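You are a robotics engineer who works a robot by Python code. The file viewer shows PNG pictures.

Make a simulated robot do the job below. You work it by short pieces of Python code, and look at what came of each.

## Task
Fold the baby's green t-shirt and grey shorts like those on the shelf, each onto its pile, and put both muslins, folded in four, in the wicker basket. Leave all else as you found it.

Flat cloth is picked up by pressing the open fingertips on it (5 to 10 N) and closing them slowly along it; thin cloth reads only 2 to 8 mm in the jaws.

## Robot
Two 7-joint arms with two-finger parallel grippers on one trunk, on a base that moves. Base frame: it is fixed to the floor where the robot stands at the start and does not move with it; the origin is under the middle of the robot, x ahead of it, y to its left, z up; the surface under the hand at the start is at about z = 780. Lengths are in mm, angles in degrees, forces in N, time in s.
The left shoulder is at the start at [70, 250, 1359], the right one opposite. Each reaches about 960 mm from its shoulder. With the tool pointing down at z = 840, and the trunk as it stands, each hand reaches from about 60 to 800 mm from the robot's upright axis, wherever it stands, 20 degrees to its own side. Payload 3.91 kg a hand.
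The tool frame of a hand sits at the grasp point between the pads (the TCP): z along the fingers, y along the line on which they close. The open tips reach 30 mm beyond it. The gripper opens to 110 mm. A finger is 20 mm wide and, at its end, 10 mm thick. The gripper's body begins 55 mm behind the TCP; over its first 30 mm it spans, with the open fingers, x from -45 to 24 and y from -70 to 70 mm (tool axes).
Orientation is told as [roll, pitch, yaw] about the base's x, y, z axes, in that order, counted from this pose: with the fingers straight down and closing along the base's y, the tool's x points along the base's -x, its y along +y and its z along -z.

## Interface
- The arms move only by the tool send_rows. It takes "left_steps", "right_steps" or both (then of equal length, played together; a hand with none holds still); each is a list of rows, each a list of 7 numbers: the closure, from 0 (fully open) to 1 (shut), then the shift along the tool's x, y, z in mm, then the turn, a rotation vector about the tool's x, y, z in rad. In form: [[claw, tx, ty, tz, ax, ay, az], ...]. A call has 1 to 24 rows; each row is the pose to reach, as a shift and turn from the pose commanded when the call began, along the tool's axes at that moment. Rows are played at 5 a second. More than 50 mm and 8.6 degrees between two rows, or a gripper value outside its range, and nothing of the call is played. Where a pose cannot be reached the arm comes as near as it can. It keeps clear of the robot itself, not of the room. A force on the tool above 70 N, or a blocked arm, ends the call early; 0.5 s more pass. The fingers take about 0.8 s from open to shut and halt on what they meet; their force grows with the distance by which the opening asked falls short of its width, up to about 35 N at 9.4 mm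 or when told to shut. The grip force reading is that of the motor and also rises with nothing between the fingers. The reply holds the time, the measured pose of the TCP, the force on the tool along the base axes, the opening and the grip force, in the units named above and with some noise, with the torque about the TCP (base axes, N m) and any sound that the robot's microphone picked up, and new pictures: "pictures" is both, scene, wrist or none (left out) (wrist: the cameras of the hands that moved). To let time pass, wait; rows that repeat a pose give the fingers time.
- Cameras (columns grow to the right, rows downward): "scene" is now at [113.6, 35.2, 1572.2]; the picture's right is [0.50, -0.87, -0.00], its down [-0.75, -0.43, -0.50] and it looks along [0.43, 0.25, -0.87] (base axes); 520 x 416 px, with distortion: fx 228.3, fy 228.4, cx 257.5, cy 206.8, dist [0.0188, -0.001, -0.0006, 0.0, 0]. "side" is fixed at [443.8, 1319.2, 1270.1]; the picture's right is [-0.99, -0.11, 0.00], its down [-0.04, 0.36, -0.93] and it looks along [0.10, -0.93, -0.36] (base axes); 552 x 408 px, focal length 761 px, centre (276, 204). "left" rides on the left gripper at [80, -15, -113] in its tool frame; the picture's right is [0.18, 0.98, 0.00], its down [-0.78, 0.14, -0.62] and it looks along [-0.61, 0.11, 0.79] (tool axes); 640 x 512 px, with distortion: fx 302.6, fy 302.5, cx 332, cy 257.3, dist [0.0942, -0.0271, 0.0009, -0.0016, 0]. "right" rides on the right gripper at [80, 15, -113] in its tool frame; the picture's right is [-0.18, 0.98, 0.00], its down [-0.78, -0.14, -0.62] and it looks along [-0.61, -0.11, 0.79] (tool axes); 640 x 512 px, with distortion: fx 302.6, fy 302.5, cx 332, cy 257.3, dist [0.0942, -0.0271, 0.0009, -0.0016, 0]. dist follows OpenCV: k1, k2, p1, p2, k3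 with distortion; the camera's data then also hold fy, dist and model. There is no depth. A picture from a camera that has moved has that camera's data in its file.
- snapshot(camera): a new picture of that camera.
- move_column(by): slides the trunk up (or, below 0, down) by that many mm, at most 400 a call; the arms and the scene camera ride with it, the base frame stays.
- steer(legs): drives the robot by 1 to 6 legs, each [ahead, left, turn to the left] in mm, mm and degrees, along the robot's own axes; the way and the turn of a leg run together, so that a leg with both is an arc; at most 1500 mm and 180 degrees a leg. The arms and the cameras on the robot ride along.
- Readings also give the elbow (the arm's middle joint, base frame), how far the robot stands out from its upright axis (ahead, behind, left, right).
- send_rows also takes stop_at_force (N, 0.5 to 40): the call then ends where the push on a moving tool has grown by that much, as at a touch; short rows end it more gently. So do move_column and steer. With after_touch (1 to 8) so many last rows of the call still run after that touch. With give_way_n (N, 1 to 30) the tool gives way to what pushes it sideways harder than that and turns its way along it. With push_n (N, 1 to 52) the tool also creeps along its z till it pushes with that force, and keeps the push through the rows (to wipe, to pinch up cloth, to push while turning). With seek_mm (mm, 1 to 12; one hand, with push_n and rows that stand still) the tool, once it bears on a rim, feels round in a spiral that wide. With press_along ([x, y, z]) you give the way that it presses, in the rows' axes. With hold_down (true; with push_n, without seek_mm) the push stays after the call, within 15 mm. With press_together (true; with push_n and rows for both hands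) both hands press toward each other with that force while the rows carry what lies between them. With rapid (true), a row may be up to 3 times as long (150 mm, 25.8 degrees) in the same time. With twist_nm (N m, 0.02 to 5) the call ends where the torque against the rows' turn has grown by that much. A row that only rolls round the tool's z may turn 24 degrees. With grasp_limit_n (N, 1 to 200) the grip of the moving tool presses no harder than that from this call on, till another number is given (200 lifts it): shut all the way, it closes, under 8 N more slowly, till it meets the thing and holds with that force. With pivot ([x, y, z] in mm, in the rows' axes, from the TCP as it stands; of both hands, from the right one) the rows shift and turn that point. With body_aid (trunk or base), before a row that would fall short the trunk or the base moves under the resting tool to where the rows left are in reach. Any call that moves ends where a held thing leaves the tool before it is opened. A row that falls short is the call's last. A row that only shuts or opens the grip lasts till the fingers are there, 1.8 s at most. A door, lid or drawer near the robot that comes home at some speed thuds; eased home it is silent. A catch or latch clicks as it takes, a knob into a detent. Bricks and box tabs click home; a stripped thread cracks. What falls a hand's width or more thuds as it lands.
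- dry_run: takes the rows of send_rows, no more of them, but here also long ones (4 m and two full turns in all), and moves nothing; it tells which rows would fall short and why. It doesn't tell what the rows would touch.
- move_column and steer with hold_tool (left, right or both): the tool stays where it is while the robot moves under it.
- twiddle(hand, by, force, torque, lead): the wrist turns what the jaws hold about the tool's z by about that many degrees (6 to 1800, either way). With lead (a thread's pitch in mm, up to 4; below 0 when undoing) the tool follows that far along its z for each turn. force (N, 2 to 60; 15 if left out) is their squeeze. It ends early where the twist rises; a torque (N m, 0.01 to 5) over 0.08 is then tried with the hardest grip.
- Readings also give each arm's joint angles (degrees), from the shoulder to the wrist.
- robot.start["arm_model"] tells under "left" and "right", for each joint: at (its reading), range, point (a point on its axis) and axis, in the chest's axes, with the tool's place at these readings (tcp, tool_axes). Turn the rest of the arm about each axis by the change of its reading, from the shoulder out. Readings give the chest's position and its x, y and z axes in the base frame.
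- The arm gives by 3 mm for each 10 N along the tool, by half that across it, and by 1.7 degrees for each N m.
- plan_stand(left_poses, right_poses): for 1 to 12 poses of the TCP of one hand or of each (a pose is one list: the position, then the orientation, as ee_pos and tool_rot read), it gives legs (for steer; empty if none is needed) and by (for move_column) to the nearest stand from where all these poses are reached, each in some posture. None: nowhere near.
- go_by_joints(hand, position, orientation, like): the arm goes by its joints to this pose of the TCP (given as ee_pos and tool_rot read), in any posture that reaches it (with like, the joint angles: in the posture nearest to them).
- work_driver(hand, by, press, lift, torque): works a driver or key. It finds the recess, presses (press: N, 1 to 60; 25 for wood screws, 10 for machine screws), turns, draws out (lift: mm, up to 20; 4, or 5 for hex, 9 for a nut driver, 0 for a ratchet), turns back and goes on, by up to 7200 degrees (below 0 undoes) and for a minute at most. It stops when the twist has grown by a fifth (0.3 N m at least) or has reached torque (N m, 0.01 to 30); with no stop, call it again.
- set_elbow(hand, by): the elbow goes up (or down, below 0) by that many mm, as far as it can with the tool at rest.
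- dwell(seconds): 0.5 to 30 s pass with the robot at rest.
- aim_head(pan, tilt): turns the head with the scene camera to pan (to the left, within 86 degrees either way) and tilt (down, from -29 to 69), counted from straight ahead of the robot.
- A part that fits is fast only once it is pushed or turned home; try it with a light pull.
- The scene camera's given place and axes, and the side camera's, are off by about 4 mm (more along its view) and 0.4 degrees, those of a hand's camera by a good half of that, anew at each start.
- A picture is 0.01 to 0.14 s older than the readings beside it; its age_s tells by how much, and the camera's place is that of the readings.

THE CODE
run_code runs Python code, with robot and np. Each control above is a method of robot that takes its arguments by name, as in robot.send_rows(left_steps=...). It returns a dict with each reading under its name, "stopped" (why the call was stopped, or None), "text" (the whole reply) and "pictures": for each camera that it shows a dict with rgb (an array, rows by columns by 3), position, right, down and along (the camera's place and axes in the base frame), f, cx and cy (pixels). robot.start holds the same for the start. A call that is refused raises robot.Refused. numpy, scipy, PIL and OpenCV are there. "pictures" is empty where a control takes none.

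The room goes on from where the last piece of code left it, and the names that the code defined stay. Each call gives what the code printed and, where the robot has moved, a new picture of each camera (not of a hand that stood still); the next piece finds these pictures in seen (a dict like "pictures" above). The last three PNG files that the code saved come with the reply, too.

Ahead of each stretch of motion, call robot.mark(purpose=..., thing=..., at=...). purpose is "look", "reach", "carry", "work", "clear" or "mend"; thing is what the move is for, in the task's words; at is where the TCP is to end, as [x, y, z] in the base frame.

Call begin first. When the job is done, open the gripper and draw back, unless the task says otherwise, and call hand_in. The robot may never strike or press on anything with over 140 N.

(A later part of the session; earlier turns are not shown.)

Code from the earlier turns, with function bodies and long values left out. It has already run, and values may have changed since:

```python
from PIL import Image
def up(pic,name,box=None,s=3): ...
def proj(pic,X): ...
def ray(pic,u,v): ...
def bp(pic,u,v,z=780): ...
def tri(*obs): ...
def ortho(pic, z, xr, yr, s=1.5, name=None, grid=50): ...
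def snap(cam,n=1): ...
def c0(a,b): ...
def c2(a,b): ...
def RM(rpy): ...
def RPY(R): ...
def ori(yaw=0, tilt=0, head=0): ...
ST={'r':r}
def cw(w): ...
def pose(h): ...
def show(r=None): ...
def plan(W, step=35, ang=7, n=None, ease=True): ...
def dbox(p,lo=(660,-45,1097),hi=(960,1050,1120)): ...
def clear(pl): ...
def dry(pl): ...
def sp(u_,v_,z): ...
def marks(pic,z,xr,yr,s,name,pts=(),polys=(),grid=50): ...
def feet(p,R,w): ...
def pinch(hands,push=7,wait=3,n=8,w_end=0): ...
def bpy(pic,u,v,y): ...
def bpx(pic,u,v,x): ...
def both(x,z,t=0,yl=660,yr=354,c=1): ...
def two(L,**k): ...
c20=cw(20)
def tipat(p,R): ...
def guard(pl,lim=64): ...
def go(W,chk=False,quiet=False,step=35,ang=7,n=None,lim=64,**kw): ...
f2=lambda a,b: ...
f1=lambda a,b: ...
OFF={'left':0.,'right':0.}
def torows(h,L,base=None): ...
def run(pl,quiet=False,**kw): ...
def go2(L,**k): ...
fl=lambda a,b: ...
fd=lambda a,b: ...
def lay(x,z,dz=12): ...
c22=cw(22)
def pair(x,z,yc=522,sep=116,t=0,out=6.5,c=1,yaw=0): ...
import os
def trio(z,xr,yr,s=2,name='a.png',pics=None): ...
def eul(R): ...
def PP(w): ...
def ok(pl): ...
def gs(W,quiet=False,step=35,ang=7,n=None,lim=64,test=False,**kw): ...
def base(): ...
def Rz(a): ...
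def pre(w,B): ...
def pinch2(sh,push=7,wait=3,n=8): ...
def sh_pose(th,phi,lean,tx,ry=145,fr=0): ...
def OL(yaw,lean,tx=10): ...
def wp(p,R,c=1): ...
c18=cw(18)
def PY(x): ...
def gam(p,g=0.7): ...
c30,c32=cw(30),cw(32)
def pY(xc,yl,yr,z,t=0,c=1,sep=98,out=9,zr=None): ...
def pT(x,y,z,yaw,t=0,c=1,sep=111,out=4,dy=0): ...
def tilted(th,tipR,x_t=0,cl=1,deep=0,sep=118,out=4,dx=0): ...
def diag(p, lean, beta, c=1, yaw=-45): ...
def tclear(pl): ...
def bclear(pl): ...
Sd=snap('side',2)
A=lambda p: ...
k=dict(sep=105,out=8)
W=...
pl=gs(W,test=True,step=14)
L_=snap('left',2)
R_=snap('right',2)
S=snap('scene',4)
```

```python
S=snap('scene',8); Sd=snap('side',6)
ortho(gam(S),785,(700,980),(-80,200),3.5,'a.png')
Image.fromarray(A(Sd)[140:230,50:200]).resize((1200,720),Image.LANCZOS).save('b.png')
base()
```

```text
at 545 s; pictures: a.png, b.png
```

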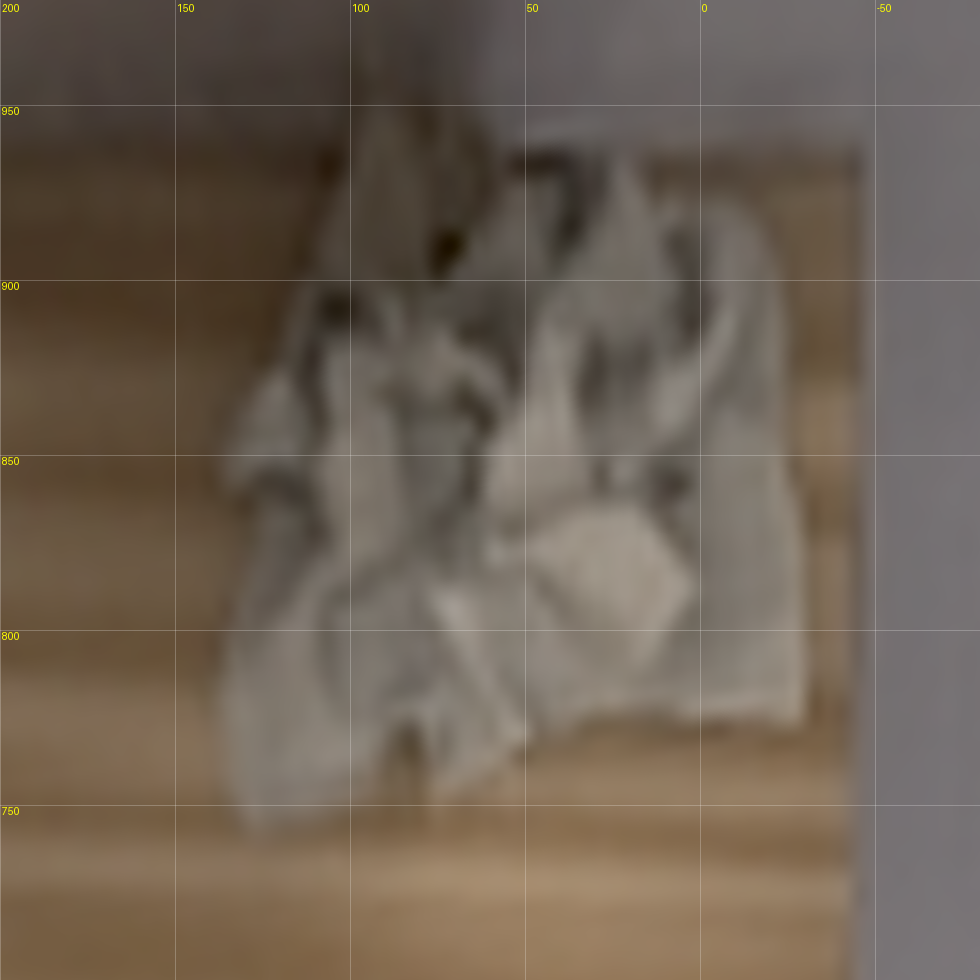

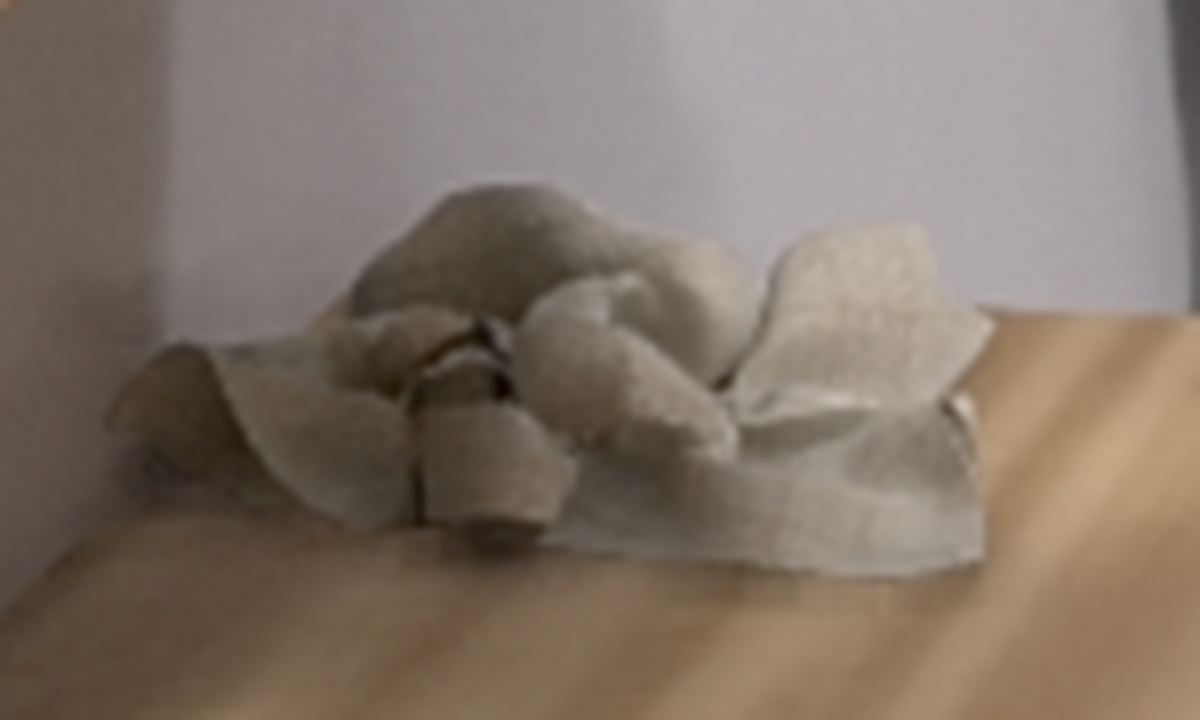

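```python
robot.mark(purpose='clear',thing='purple muslin',at=[560,50,1170])
W=[pair(700,1250,yc=78,t=24,c=c22,sep=112,out=8),pair(610,1235,yc=65,t=34,c=c30,sep=128,out=7),pair(565,1175,yc=52,t=38,c=c30,sep=140,out=6.5)]
pl=gs(W,test=True); bclear(pl)
run(pl,quiet=True)
robot.mark(purpose='reach',thing='beige muslin',at=[700,50,860])
r=robot.move_column(by=-290); ST['r']=r
show()
```

```text
left rows 8 wrist-shelf 323 cam-shelf 241 body-shelf 179 | min z cam 1271 body 1196 tips 1159
right rows 8 wrist-shelf 323 cam-shelf 243 body-shelf 178 | min z cam 1271 body 1196 tips 1159
ok
left rim 103 max x 788
right rim 102 max x 787
t 551.5 stopped: None chest z 1059.5
  left [545.9, 125.0, 909.3] [38.1, -5.1, -94.2] F [0.3, -0.2, 0.5] w 29.4 g 0.1 elb [403.1, 498.0, 944.1] J [70.0, 31.0, -68.0, 126.0, 43.0, -98.0, -12.0]
  right [547.4, -21.3, 909.1] [-38.2, -5.0, 94.1] F [0.3, 1.1, -1.0] w 29.2 g 0.2 elb [398.1, -396.1, 953.0] J [71.0, 33.0, -69.0, 126.0, 44.0, -96.0, -12.0]
at 551 s; pictures: scene, right, left, side
```

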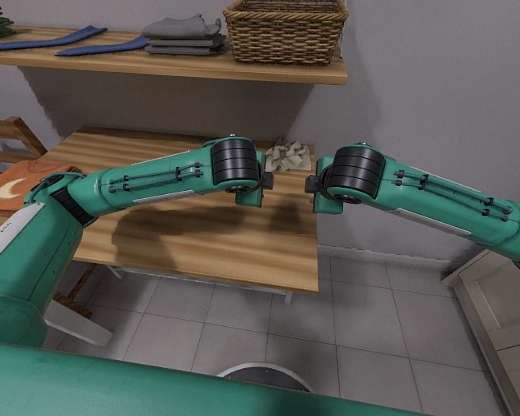

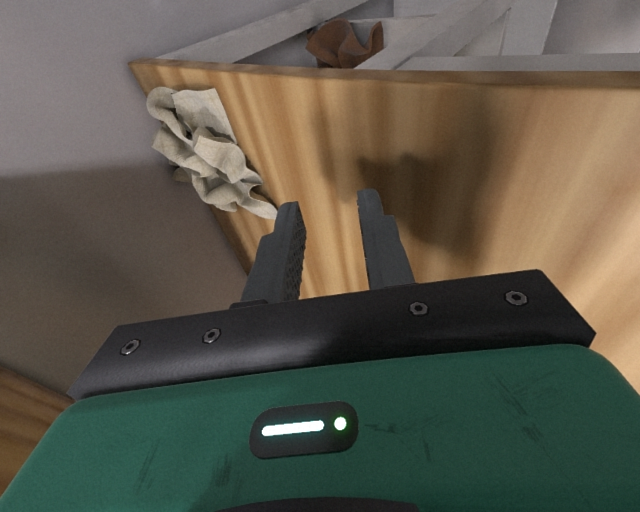

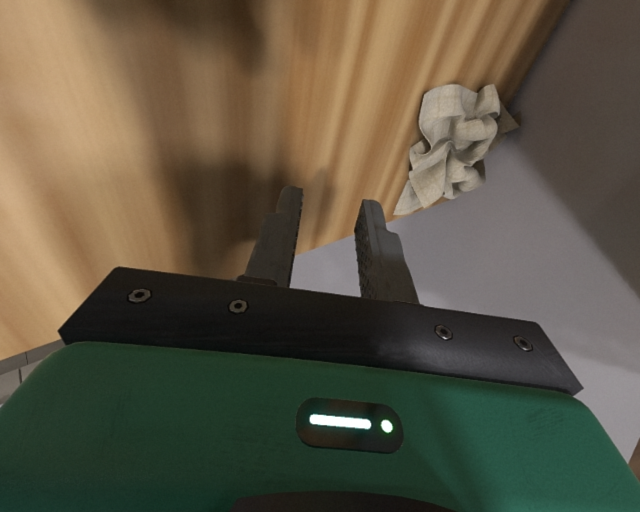

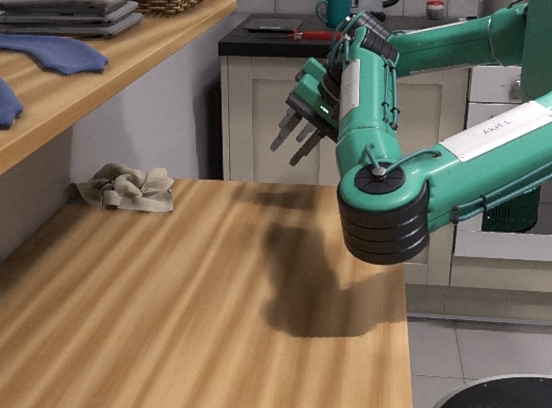

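```python
P1=[snap('scene',4),snap('left',3),snap('right',3)]
robot.mark(purpose='reach',thing='beige muslin',at=[715,50,835])
k2=dict(sep=140,out=6.5)
gs([pair(640,855,yc=50,t=37,c=c32,**k2),pair(715,832,yc=50,t=35,c=c32,**k2)])
P2=[snap('scene',4),snap('left',3),snap('right',3)]
trio(783,(710,970),(-80,180),s=2.5,name='a.png',pics=[gam(p,0.8) for p in P2[1:]])
Image.fromarray(np.hstack([A(P2[1])[:330,250:640],A(P2[2])[:330,0:390]])).resize((1560,660),Image.LANCZOS).save('b.png')
```

```text
left rows 6 wrist-shelf 111 cam-shelf 168 body-shelf 90 | min z cam 932 body 859 tips 816
right rows 6 wrist-shelf 111 cam-shelf 182 body-shelf 90 | min z cam 932 body 859 tips 816
t 553.2 stopped: None chest z 1059.5
  left [698.2, 124.5, 855.3] [35.2, -5.2, -93.5] F [0.2, 0.1, 0.5] w 32.3 g 0.1 elb [417.2, 466.2, 935.0] J [69.0, 26.0, -69.0, 97.0, 44.0, -82.0, -28.0]
  right [697.9, -23.3, 855.9] [-35.4, -5.2, 93.9] F [0.1, 1.5, -0.9] w 32.1 g 0.0 elb [412.0, -365.2, 942.0] J [70.0, 28.0, -70.0, 98.0, 45.0, -80.0, -28.0]
  > left joints allow a turn about the tool's z of: [160.0, -240.0]
  > right joints allow a turn about the tool's z of: [250.0, -160.0]
at 553 s; pictures: scene, right, left, side, a.png, b.png
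```

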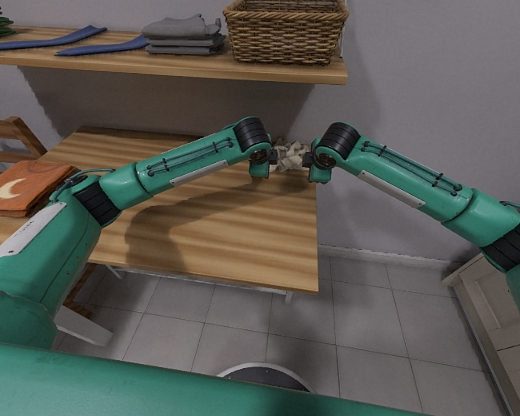

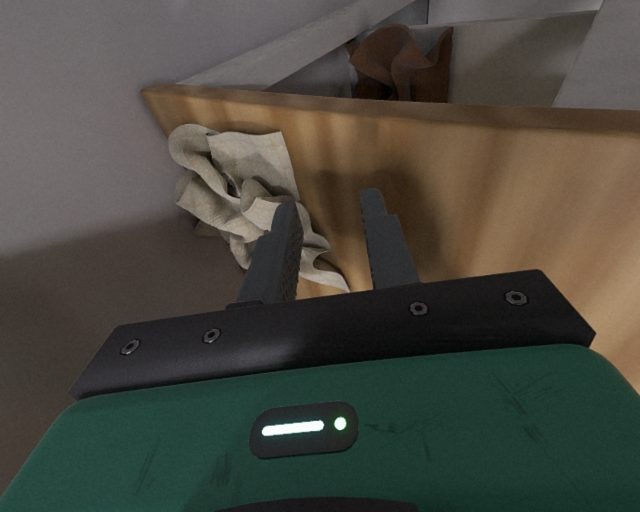

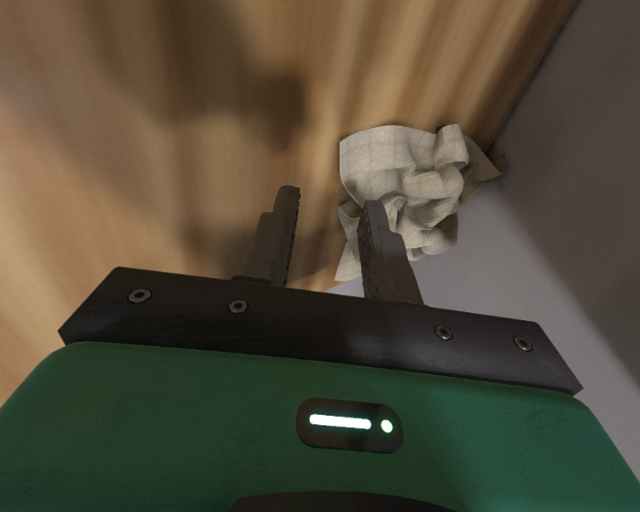

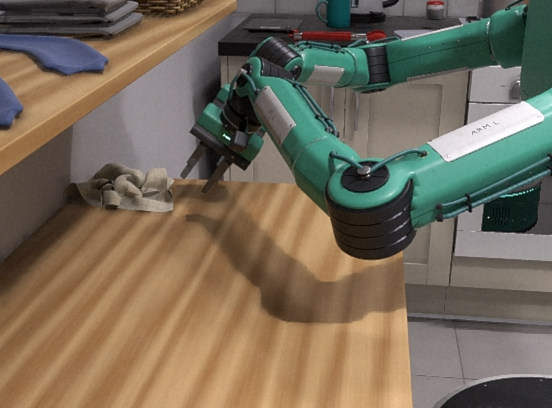

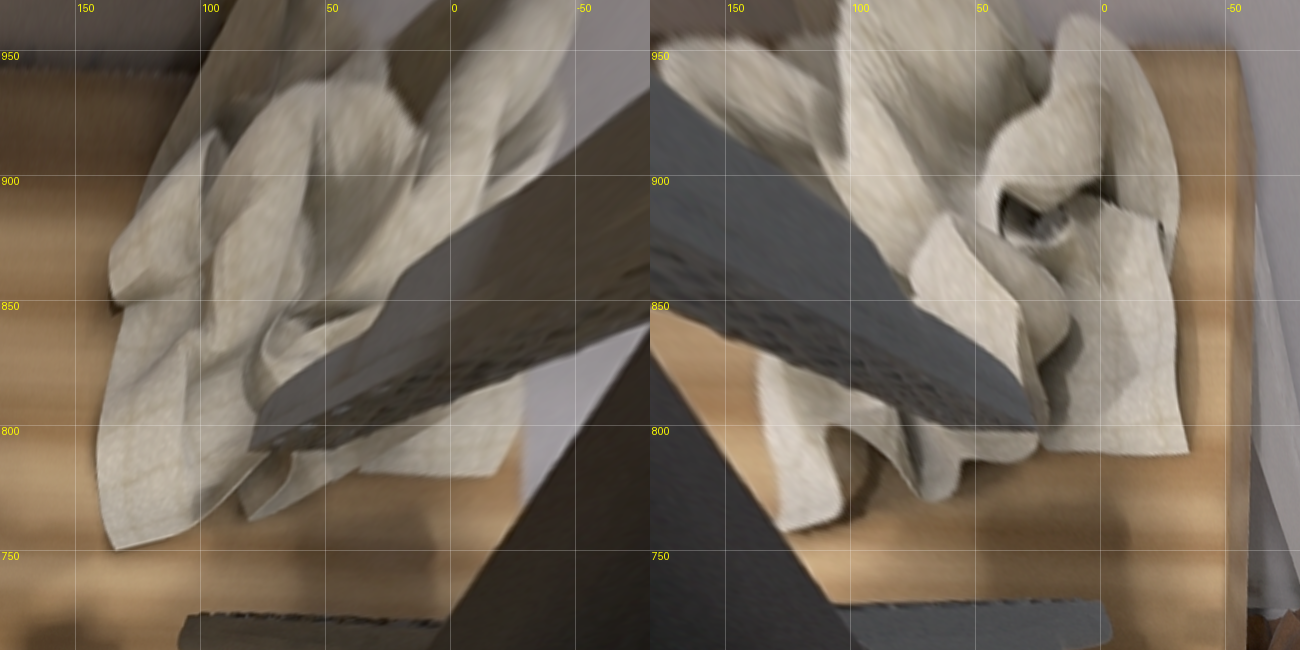

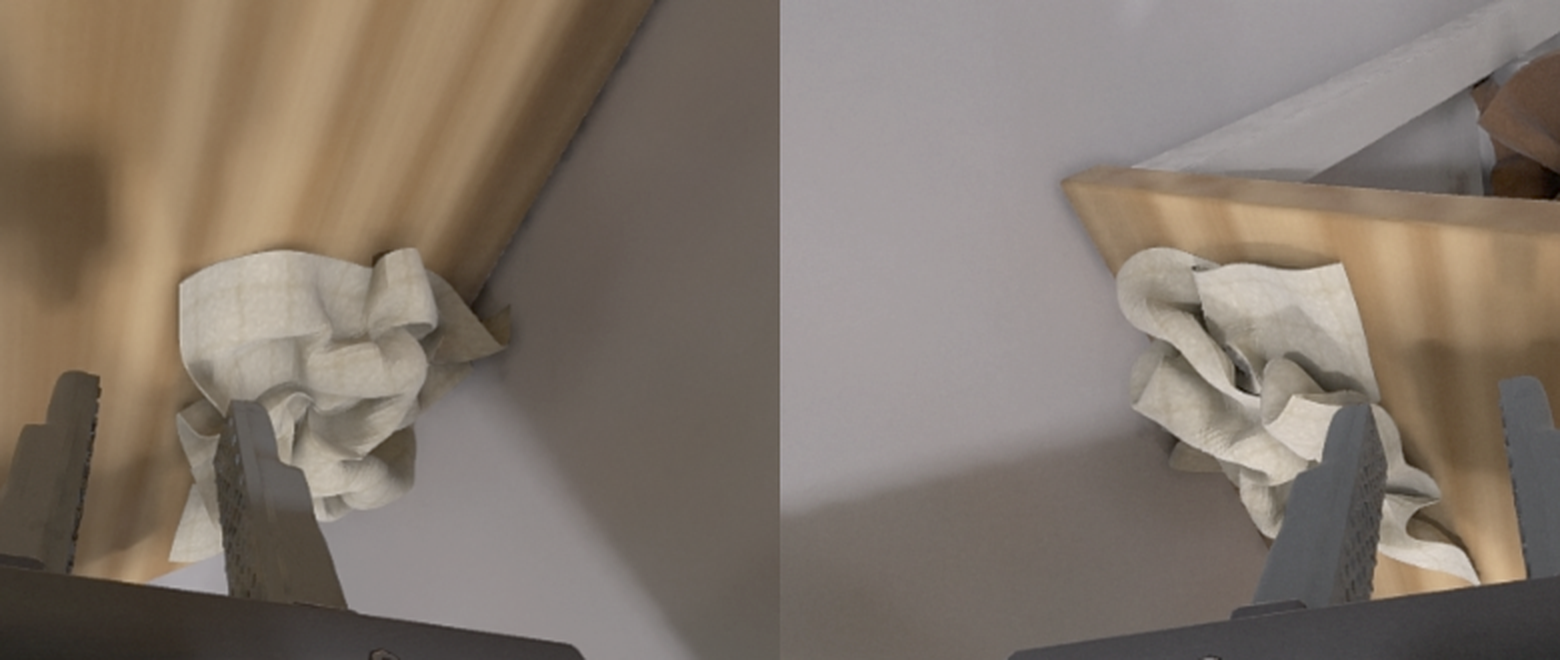

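```python
def crop(p,u,v,r=30,s=8):
    return np.array(Image.fromarray(A(p)[v-r:v+r,u-r:u+r]).resize((2*r*s,2*r*s),Image.BICUBIC))
Image.fromarray(np.vstack([np.hstack([crop(P1[1],424,100),crop(P2[1],350,150)]),np.hstack([crop(P1[2],216,100),crop(P2[2],275,145)])])).save('a.png')
print(tri((P1[1],424,93.5),(P2[1],340.2,141)))
print(tri((P1[2],215.5,88.5),(P2[2],281,131)))
print(OFF)
```

```text
(array([750.3, 134.7, 783.3]), [0.2, 0.2])
(array([788.1, -35.2, 784. ]), [0.7, 0.7])
{'left': 0.0, 'right': 0.0}
at 553 s; pictures: a.png
```

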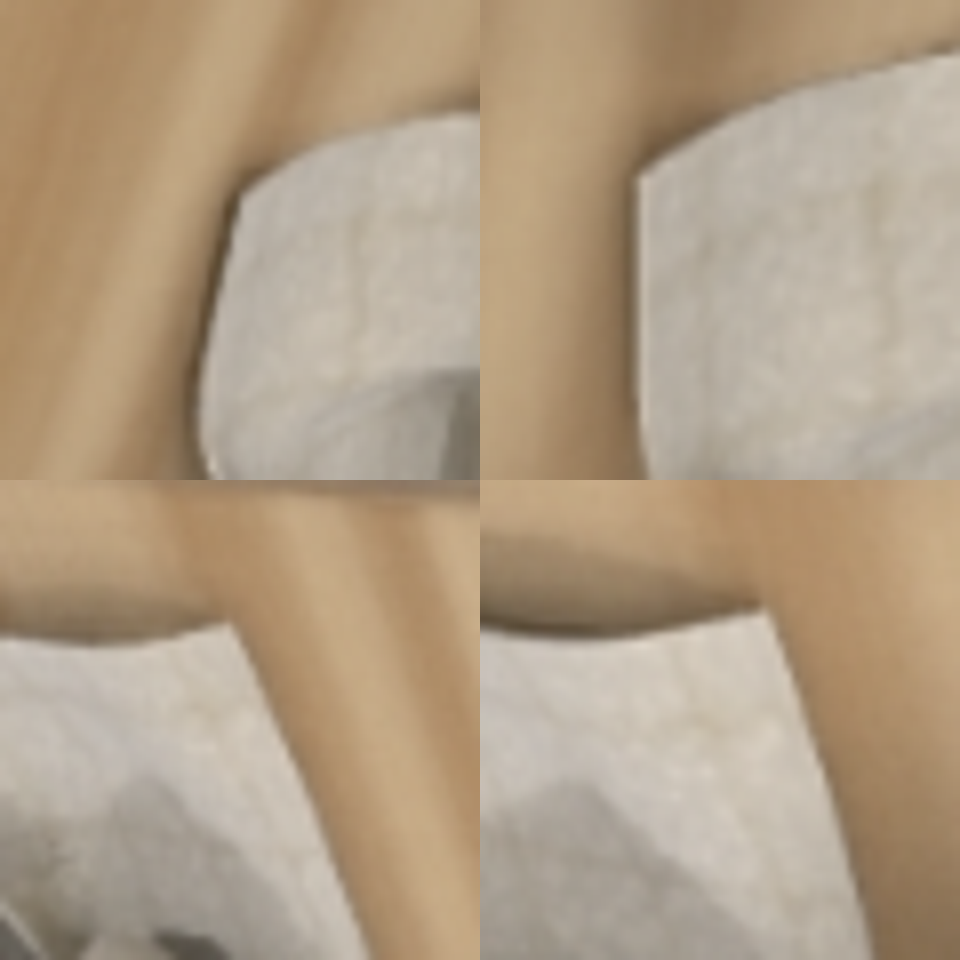

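```python
def two(pl_,pr_,z,t,c,yl=0,yr=0,out=3):
    return (pair(pl_[0],z,yc=pl_[1],sep=0,t=t,out=out,c=c,yaw=yl)[0], pair(pr_[0],z,yc=pr_[1],sep=0,t=t,out=out,c=c,yaw=yr)[1])
cl=np.array([765.7,123.4]); cr=np.array([800,-20.1])
W=[two(cl+[-32,0],cr+[-45,-1],816,30,c32,3,1,5),two(cl+[-12,0],cr+[-15,0],806,15,c32,8,3,4),two(cl,cr,794,0,c32,11,4,3)]
pl=gs(W,test=True,step=25); print(tclear(pl))
ims=[]
for i,p in enumerate(P2[1:]):
    marks(gam(p,.8),783,(720,860),(-70,170),3,'t.png',polys=feet(W[-1][i][0],W[-1][i][1],32)); ims.append(np.array(Image.open('t.png')))
os.remove('t.png'); Image.fromarray(np.hstack(ims)).save('a.png')
robot.mark(purpose='reach',thing='beige muslin',at=[783,52,812])
run(pl)
P3=[snap('scene',2),snap('left',3),snap('right',3)]
ims=[]
for h,p in zip(('left','right'),P3[1:]):
    marks(gam(p,.8),783,(720,860),(-70,170),3,'t.png',polys=feet(*pose(h),32)); ims.append(np.array(Image.open('t.png')))
os.remove('t.png'); Image.fromarray(np.hstack(ims)).save('b.png')
```

```text
left rows 8 wrist-shelf 79 cam-shelf 162 body-shelf 104 | min z cam 926 body 853 tips 793
right rows 8 wrist-shelf 79 cam-shelf 175 body-shelf 103 | min z cam 926 body 853 tips 793
ok
{'left': np.float64(12.5), 'right': np.float64(12.5)}
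t 555.4 stopped: None chest z 1059.4
  left [765.7, 124.5, 824.3] [-0.1, -3.1, -79.2] F [0.4, -0.3, 0.3] w 32.3 g 0.0 elb [458.7, 347.0, 967.8] J [75.0, 8.0, -64.0, 52.0, 65.0, -97.0, -41.0]
  right [801.2, -21.3, 823.5] [0.4, -3.0, 93.7] F [0.6, 0.9, 0.0] w 32.1 g 0.0 elb [466.0, -195.1, 999.1] J [80.0, 3.0, -68.0, 35.0, 69.0, -93.0, -64.0]
  > left joints allow a turn about the tool's z of: [130.0, -220.0]
  > right joints allow a turn about the tool's z of: [240.0, -100.0]
at 555 s; pictures: scene, right, left, side, a.png, b.png
```

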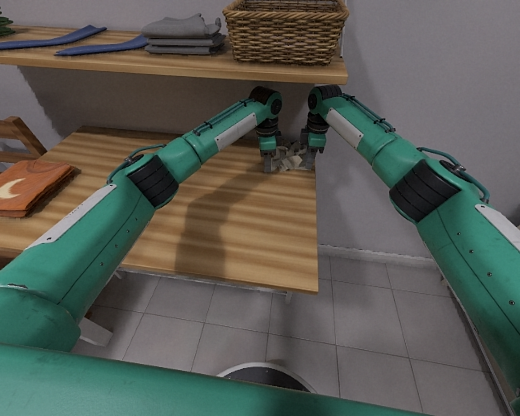

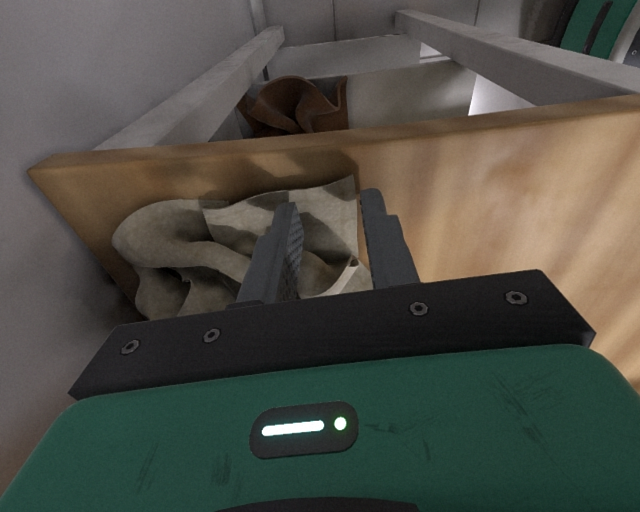

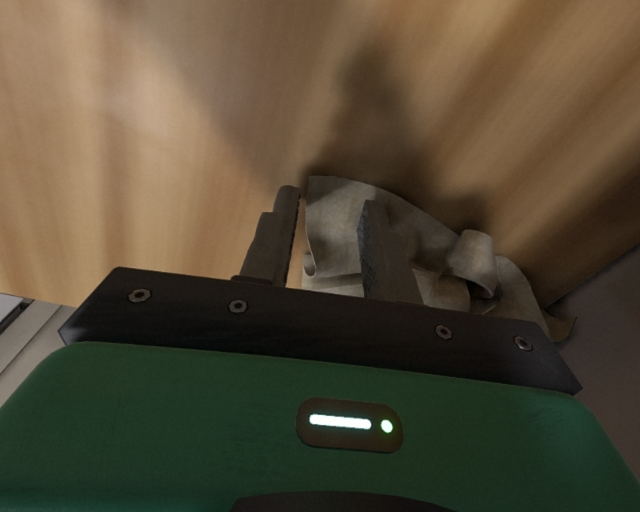

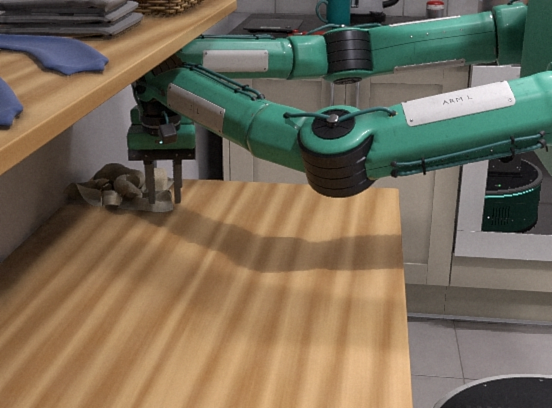

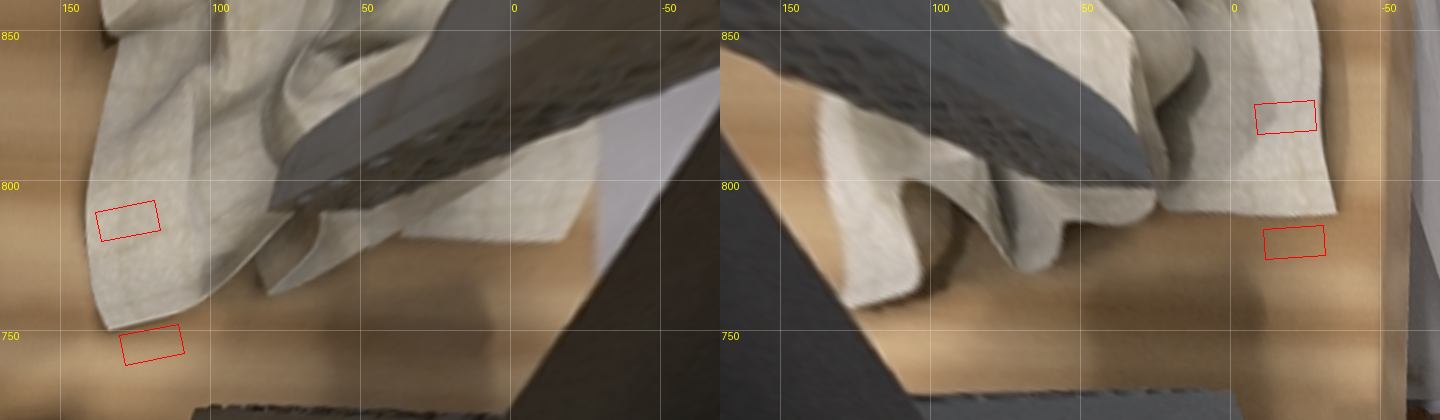

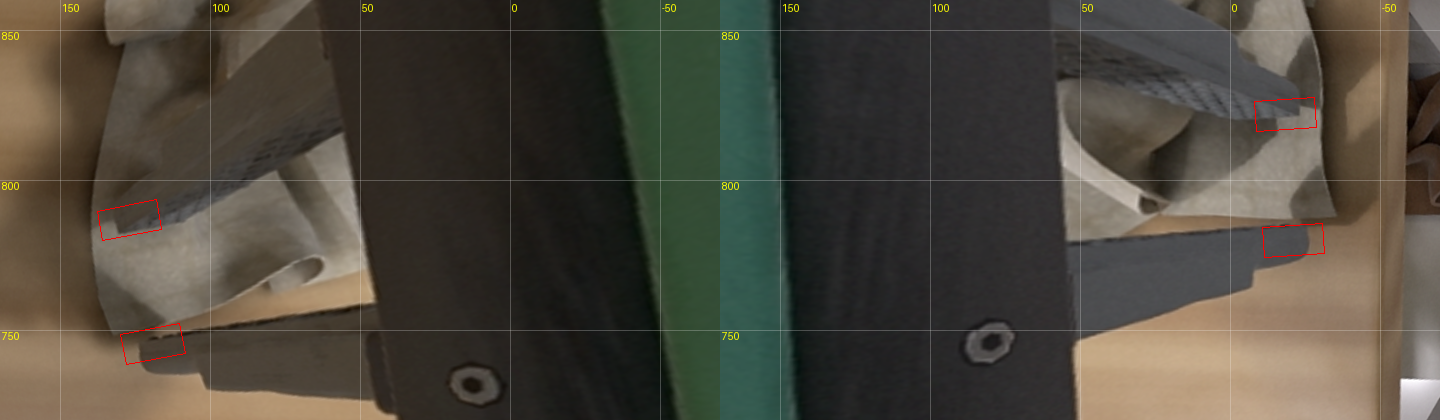

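```python
robot.mark(purpose='reach',thing='beige muslin',at=[783,52,811])
pinch2({'left':(-1,-1.5,-8),'right':(-0.5,1.5,-7.5)},push=6)
L_=snap('left',2); R_=snap('right',2)
Image.fromarray(np.hstack([A(L_)[120:320,230:450],A(R_)[120:320,220:440]])).resize((1320,600),Image.LANCZOS).save('a.png')
```

```text
t 561.4 stopped: None chest z 1059.6
  left [764.5, 122.2, 811.0] [0.3, -2.8, -79.0] F [0.5, 0.5, 5.5] w 1.7 g 35.1 elb [458.0, 343.9, 961.0] J [74.0, 8.0, -64.0, 52.0, 64.0, -96.0, -41.0]
  right [800.4, -19.0, 811.2] [-0.2, -3.0, 93.9] F [0.6, 0.7, 7.1] w 1.9 g 35.1 elb [464.9, -193.9, 992.0] J [79.0, 2.0, -67.0, 35.0, 68.0, -92.0, -65.0]
  > left joints allow a turn about the tool's z of: [130.0, -220.0]
  > right joints allow a turn about the tool's z of: [240.0, -100.0]
at 561 s; pictures: scene, right, left, side, a.png
```

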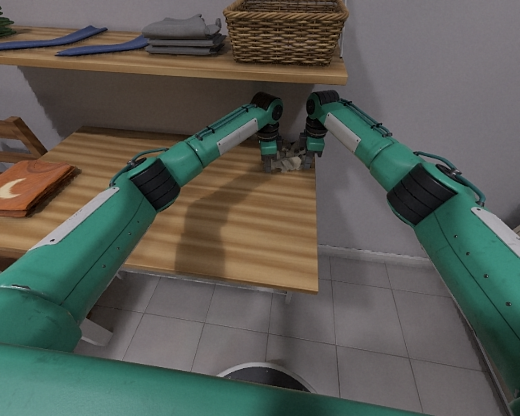

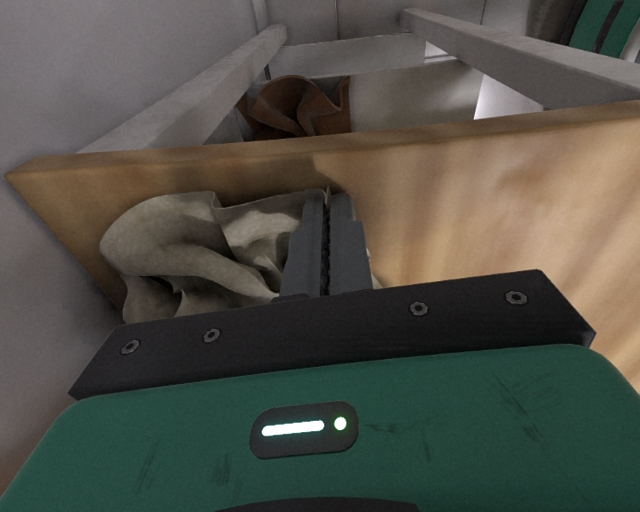

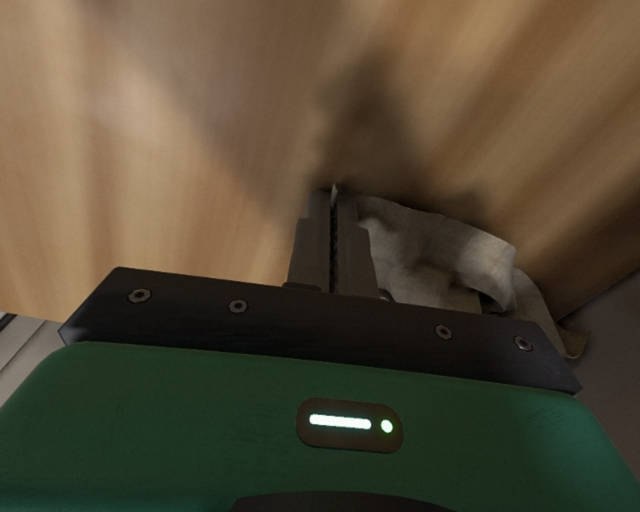

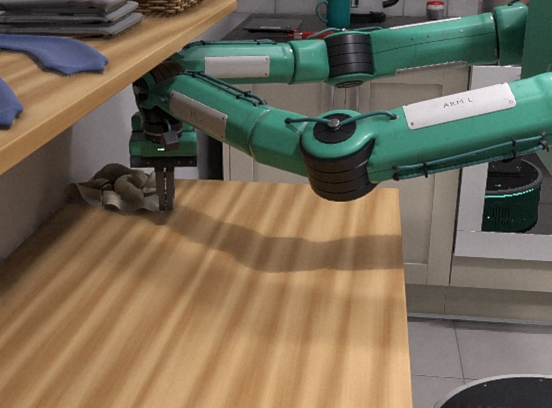

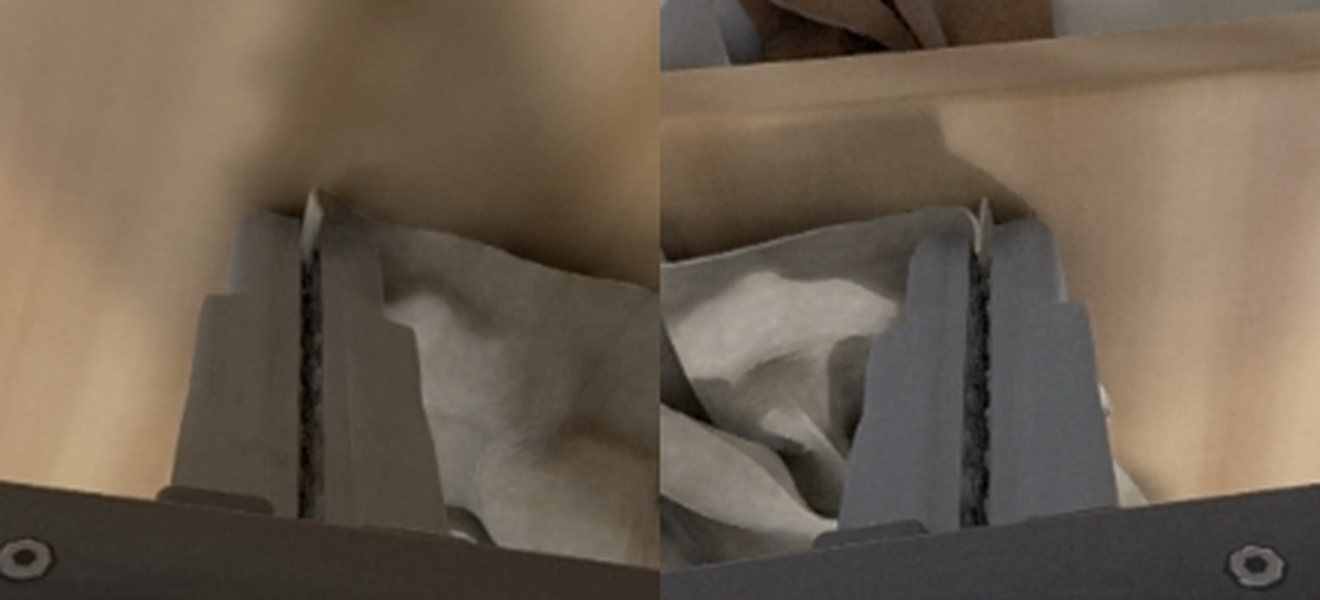

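```python
robot.mark(purpose='work',thing='beige muslin',at=[625,155,862])
W=[two((760,126),(793,-14),793,3,1,10,4,3),two((738,190),(752,12),806,15,1,5,2,4),two((690,250),(692,36),822,24,1,1,0,5),pair(630,838,yc=155,sep=232,t=28,out=5)]
gs(W,step=28)
P4=[snap('scene',4),snap('left',2),snap('right',2)]
Image.fromarray(np.hstack([A(P4[1]),A(P4[2])])).save('a.png')
```

```text
left rows 10 wrist-shelf 77 cam-shelf 160 body-shelf 97 | min z cam 930 body 868 tips 791
right rows 10 wrist-shelf 77 cam-shelf 160 body-shelf 97 | min z cam 930 body 868 tips 791
t 564.4 stopped: None chest z 1059.2
  left [617.0, 274.9, 864.0] [27.8, -4.7, -92.4] F [0.5, -0.1, 0.4] w 1.7 g 35.3 elb [327.1, 590.0, 939.1] J [63.0, 48.0, -60.0, 114.0, 56.0, -86.0, -34.0]
  right [615.2, 36.0, 865.7] [-27.6, -4.5, 92.2] F [0.7, 1.1, -0.9] w 1.9 g 34.8 elb [428.1, -325.9, 939.1] J [70.0, 22.0, -70.0, 105.0, 49.0, -94.0, -18.0]
  > left joints allow a turn about the tool's z of: [150.0, -240.0]
  > right joints allow a turn about the tool's z of: [230.0, -170.0]
at 565 s; pictures: scene, right, left, side, a.png
```

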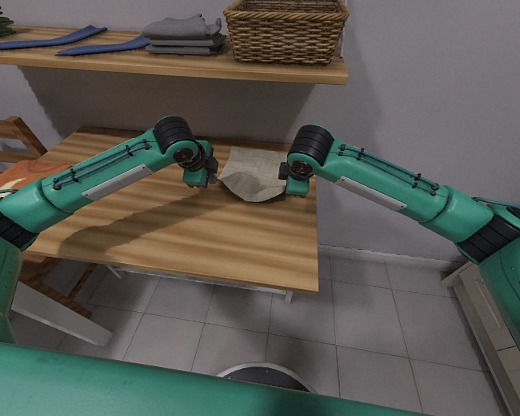

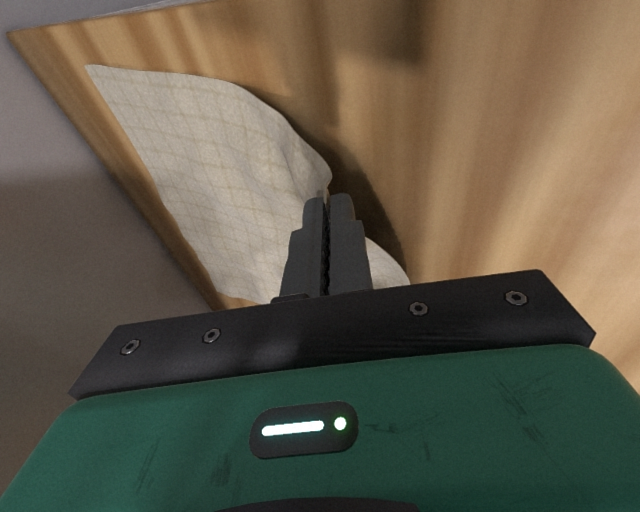

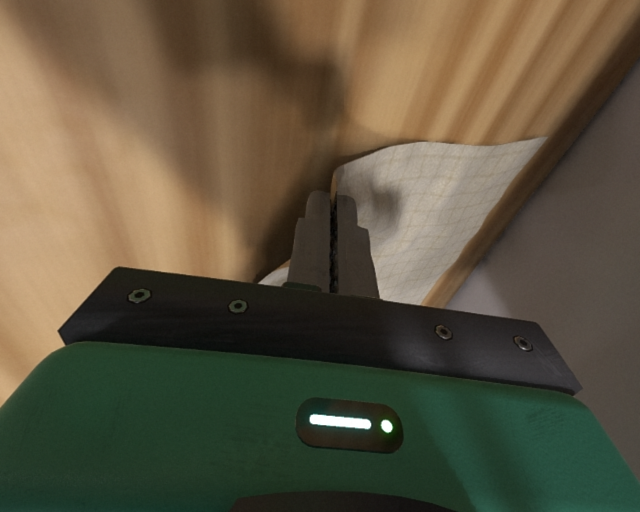

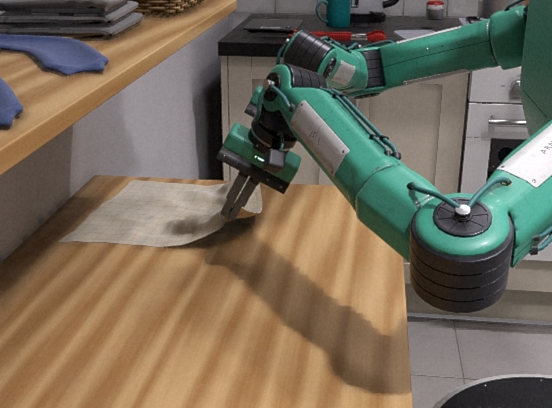

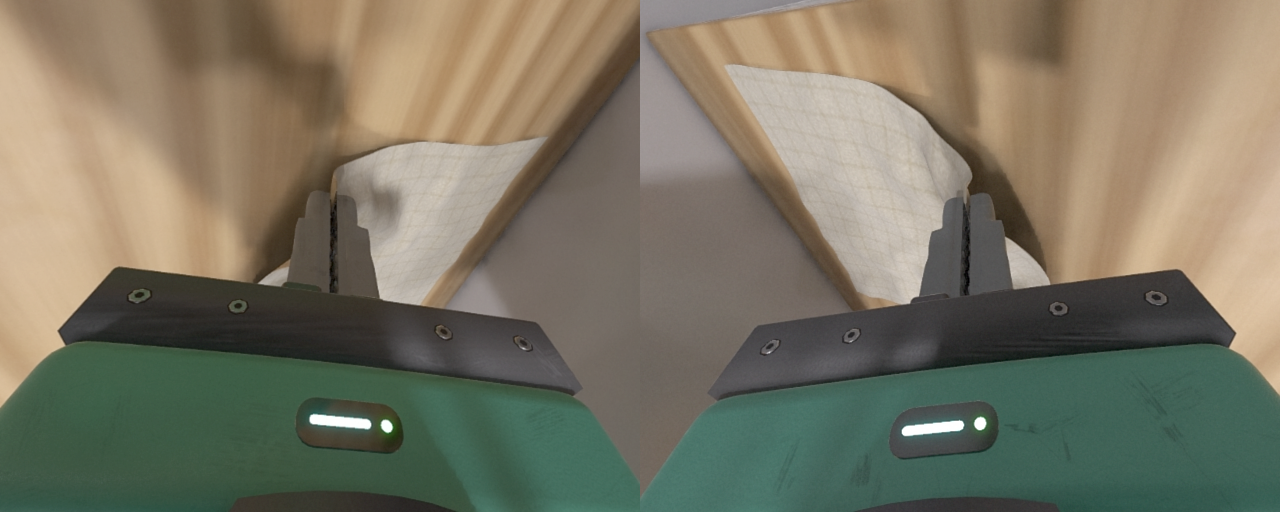

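```python
Sd=snap('side',4)
trio(782,(560,960),(-60,360),s=1.5,name='a.png',pics=[gam(p,.8) for p in P4+[Sd]][:4])
print(bp(P4[1],546,137,782),bp(P4[2],85.5,65,782),bp(Sd,60,240,782),bp(Sd,131,181,782))
```

```text
[891.79946282 278.50361329 782.        ] [869.30105974 -26.32875854 782.        ] [903.91504091 256.3593165  782.        ] [872.20029211 -30.82488327 782.        ]
at 565 s; pictures: none, as the robot has not moved
```

View a.png

```text
The path a.png is not an absolute path, it should start with `/`. Maybe you meant /a.png?
```

```python
ims=[]
for p in P4+[Sd]:
    ortho(gam(p,.8),782,(560,960),(-60,360),1.3,'t.png'); ims.append(np.array(Image.open('t.png')))
os.remove('t.png')
Image.fromarray(np.vstack([np.hstack(ims[:2]),np.hstack(ims[2:])])).save('b.png')
```

```text
at 565 s; pictures: b.png
```

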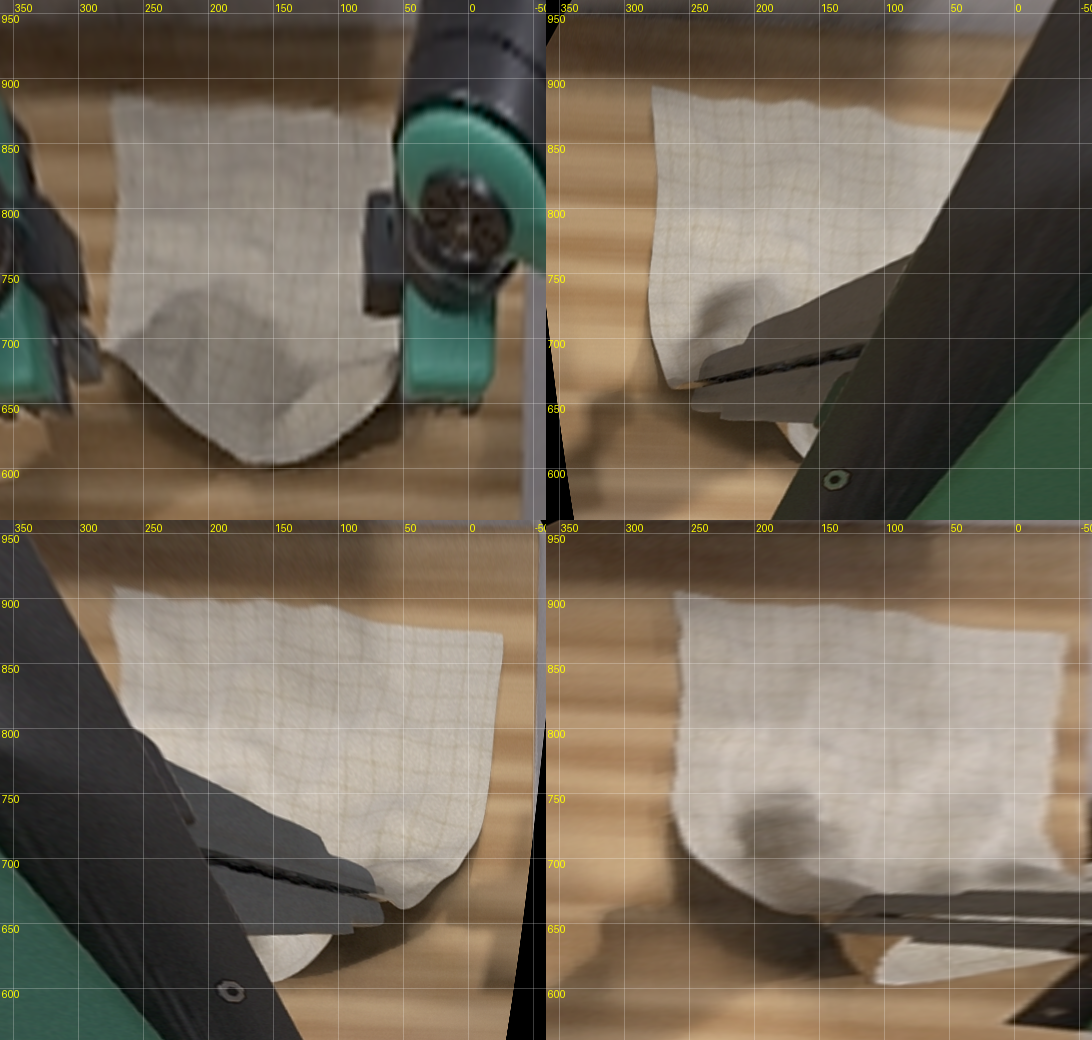

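```python
robot.mark(purpose='work',thing='beige muslin',at=[332,155,893])
r=robot.move_column(by=290,hold_tool='both'); ST['r']=r; print(r['stopped'])
kb=dict(yc=155,sep=279,out=3)
W=[pair(570,848,yc=155,sep=270,t=28,out=4),pair(470,858,t=27,**kb),pair(350,866,t=26,**kb)]
gs(W,step=30)
P5=[snap('scene',4),snap('left',2),snap('right',2),snap('side',3)]
ims=[]
for p in P5:
    ortho(gam(p,.8),782,(320,680),(-50,360),1.4,'t.png'); ims.append(np.array(Image.open('t.png')))
os.remove('t.png')
Image.fromarray(np.vstack([np.hstack(ims[:2]),np.hstack(ims[2:])])).save('b.png')
```

```text
None
left rows 11 wrist-shelf 157 cam-shelf 187 body-shelf 103 | min z cam 953 body 880 tips 835
right rows 11 wrist-shelf 158 cam-shelf 187 body-shelf 102 | min z cam 955 body 882 tips 836
t 572.1 stopped: None chest z 1350.0
  left [335.3, 295.2, 893.3] [26.2, -3.0, -91.5] F [-0.1, -4.0, 0.3] w 1.7 g 34.9 elb [145.0, 648.9, 1156.1] J [19.0, 62.0, -76.0, 134.0, 6.0, -70.0, -9.0]
  right [335.8, 15.5, 894.2] [-26.4, -3.0, 91.3] F [0.5, 5.3, -0.5] w 1.9 g 34.7 elb [282.0, -365.1, 1057.1] J [36.0, 28.0, -94.0, 125.0, 8.0, -93.0, 4.0]
  > left joints allow a turn about the tool's z of: [200.0, -270.0]
  > right joints allow a turn about the tool's z of: [220.0, -230.0]
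at 572 s; pictures: scene, right, left, side, b.png
```

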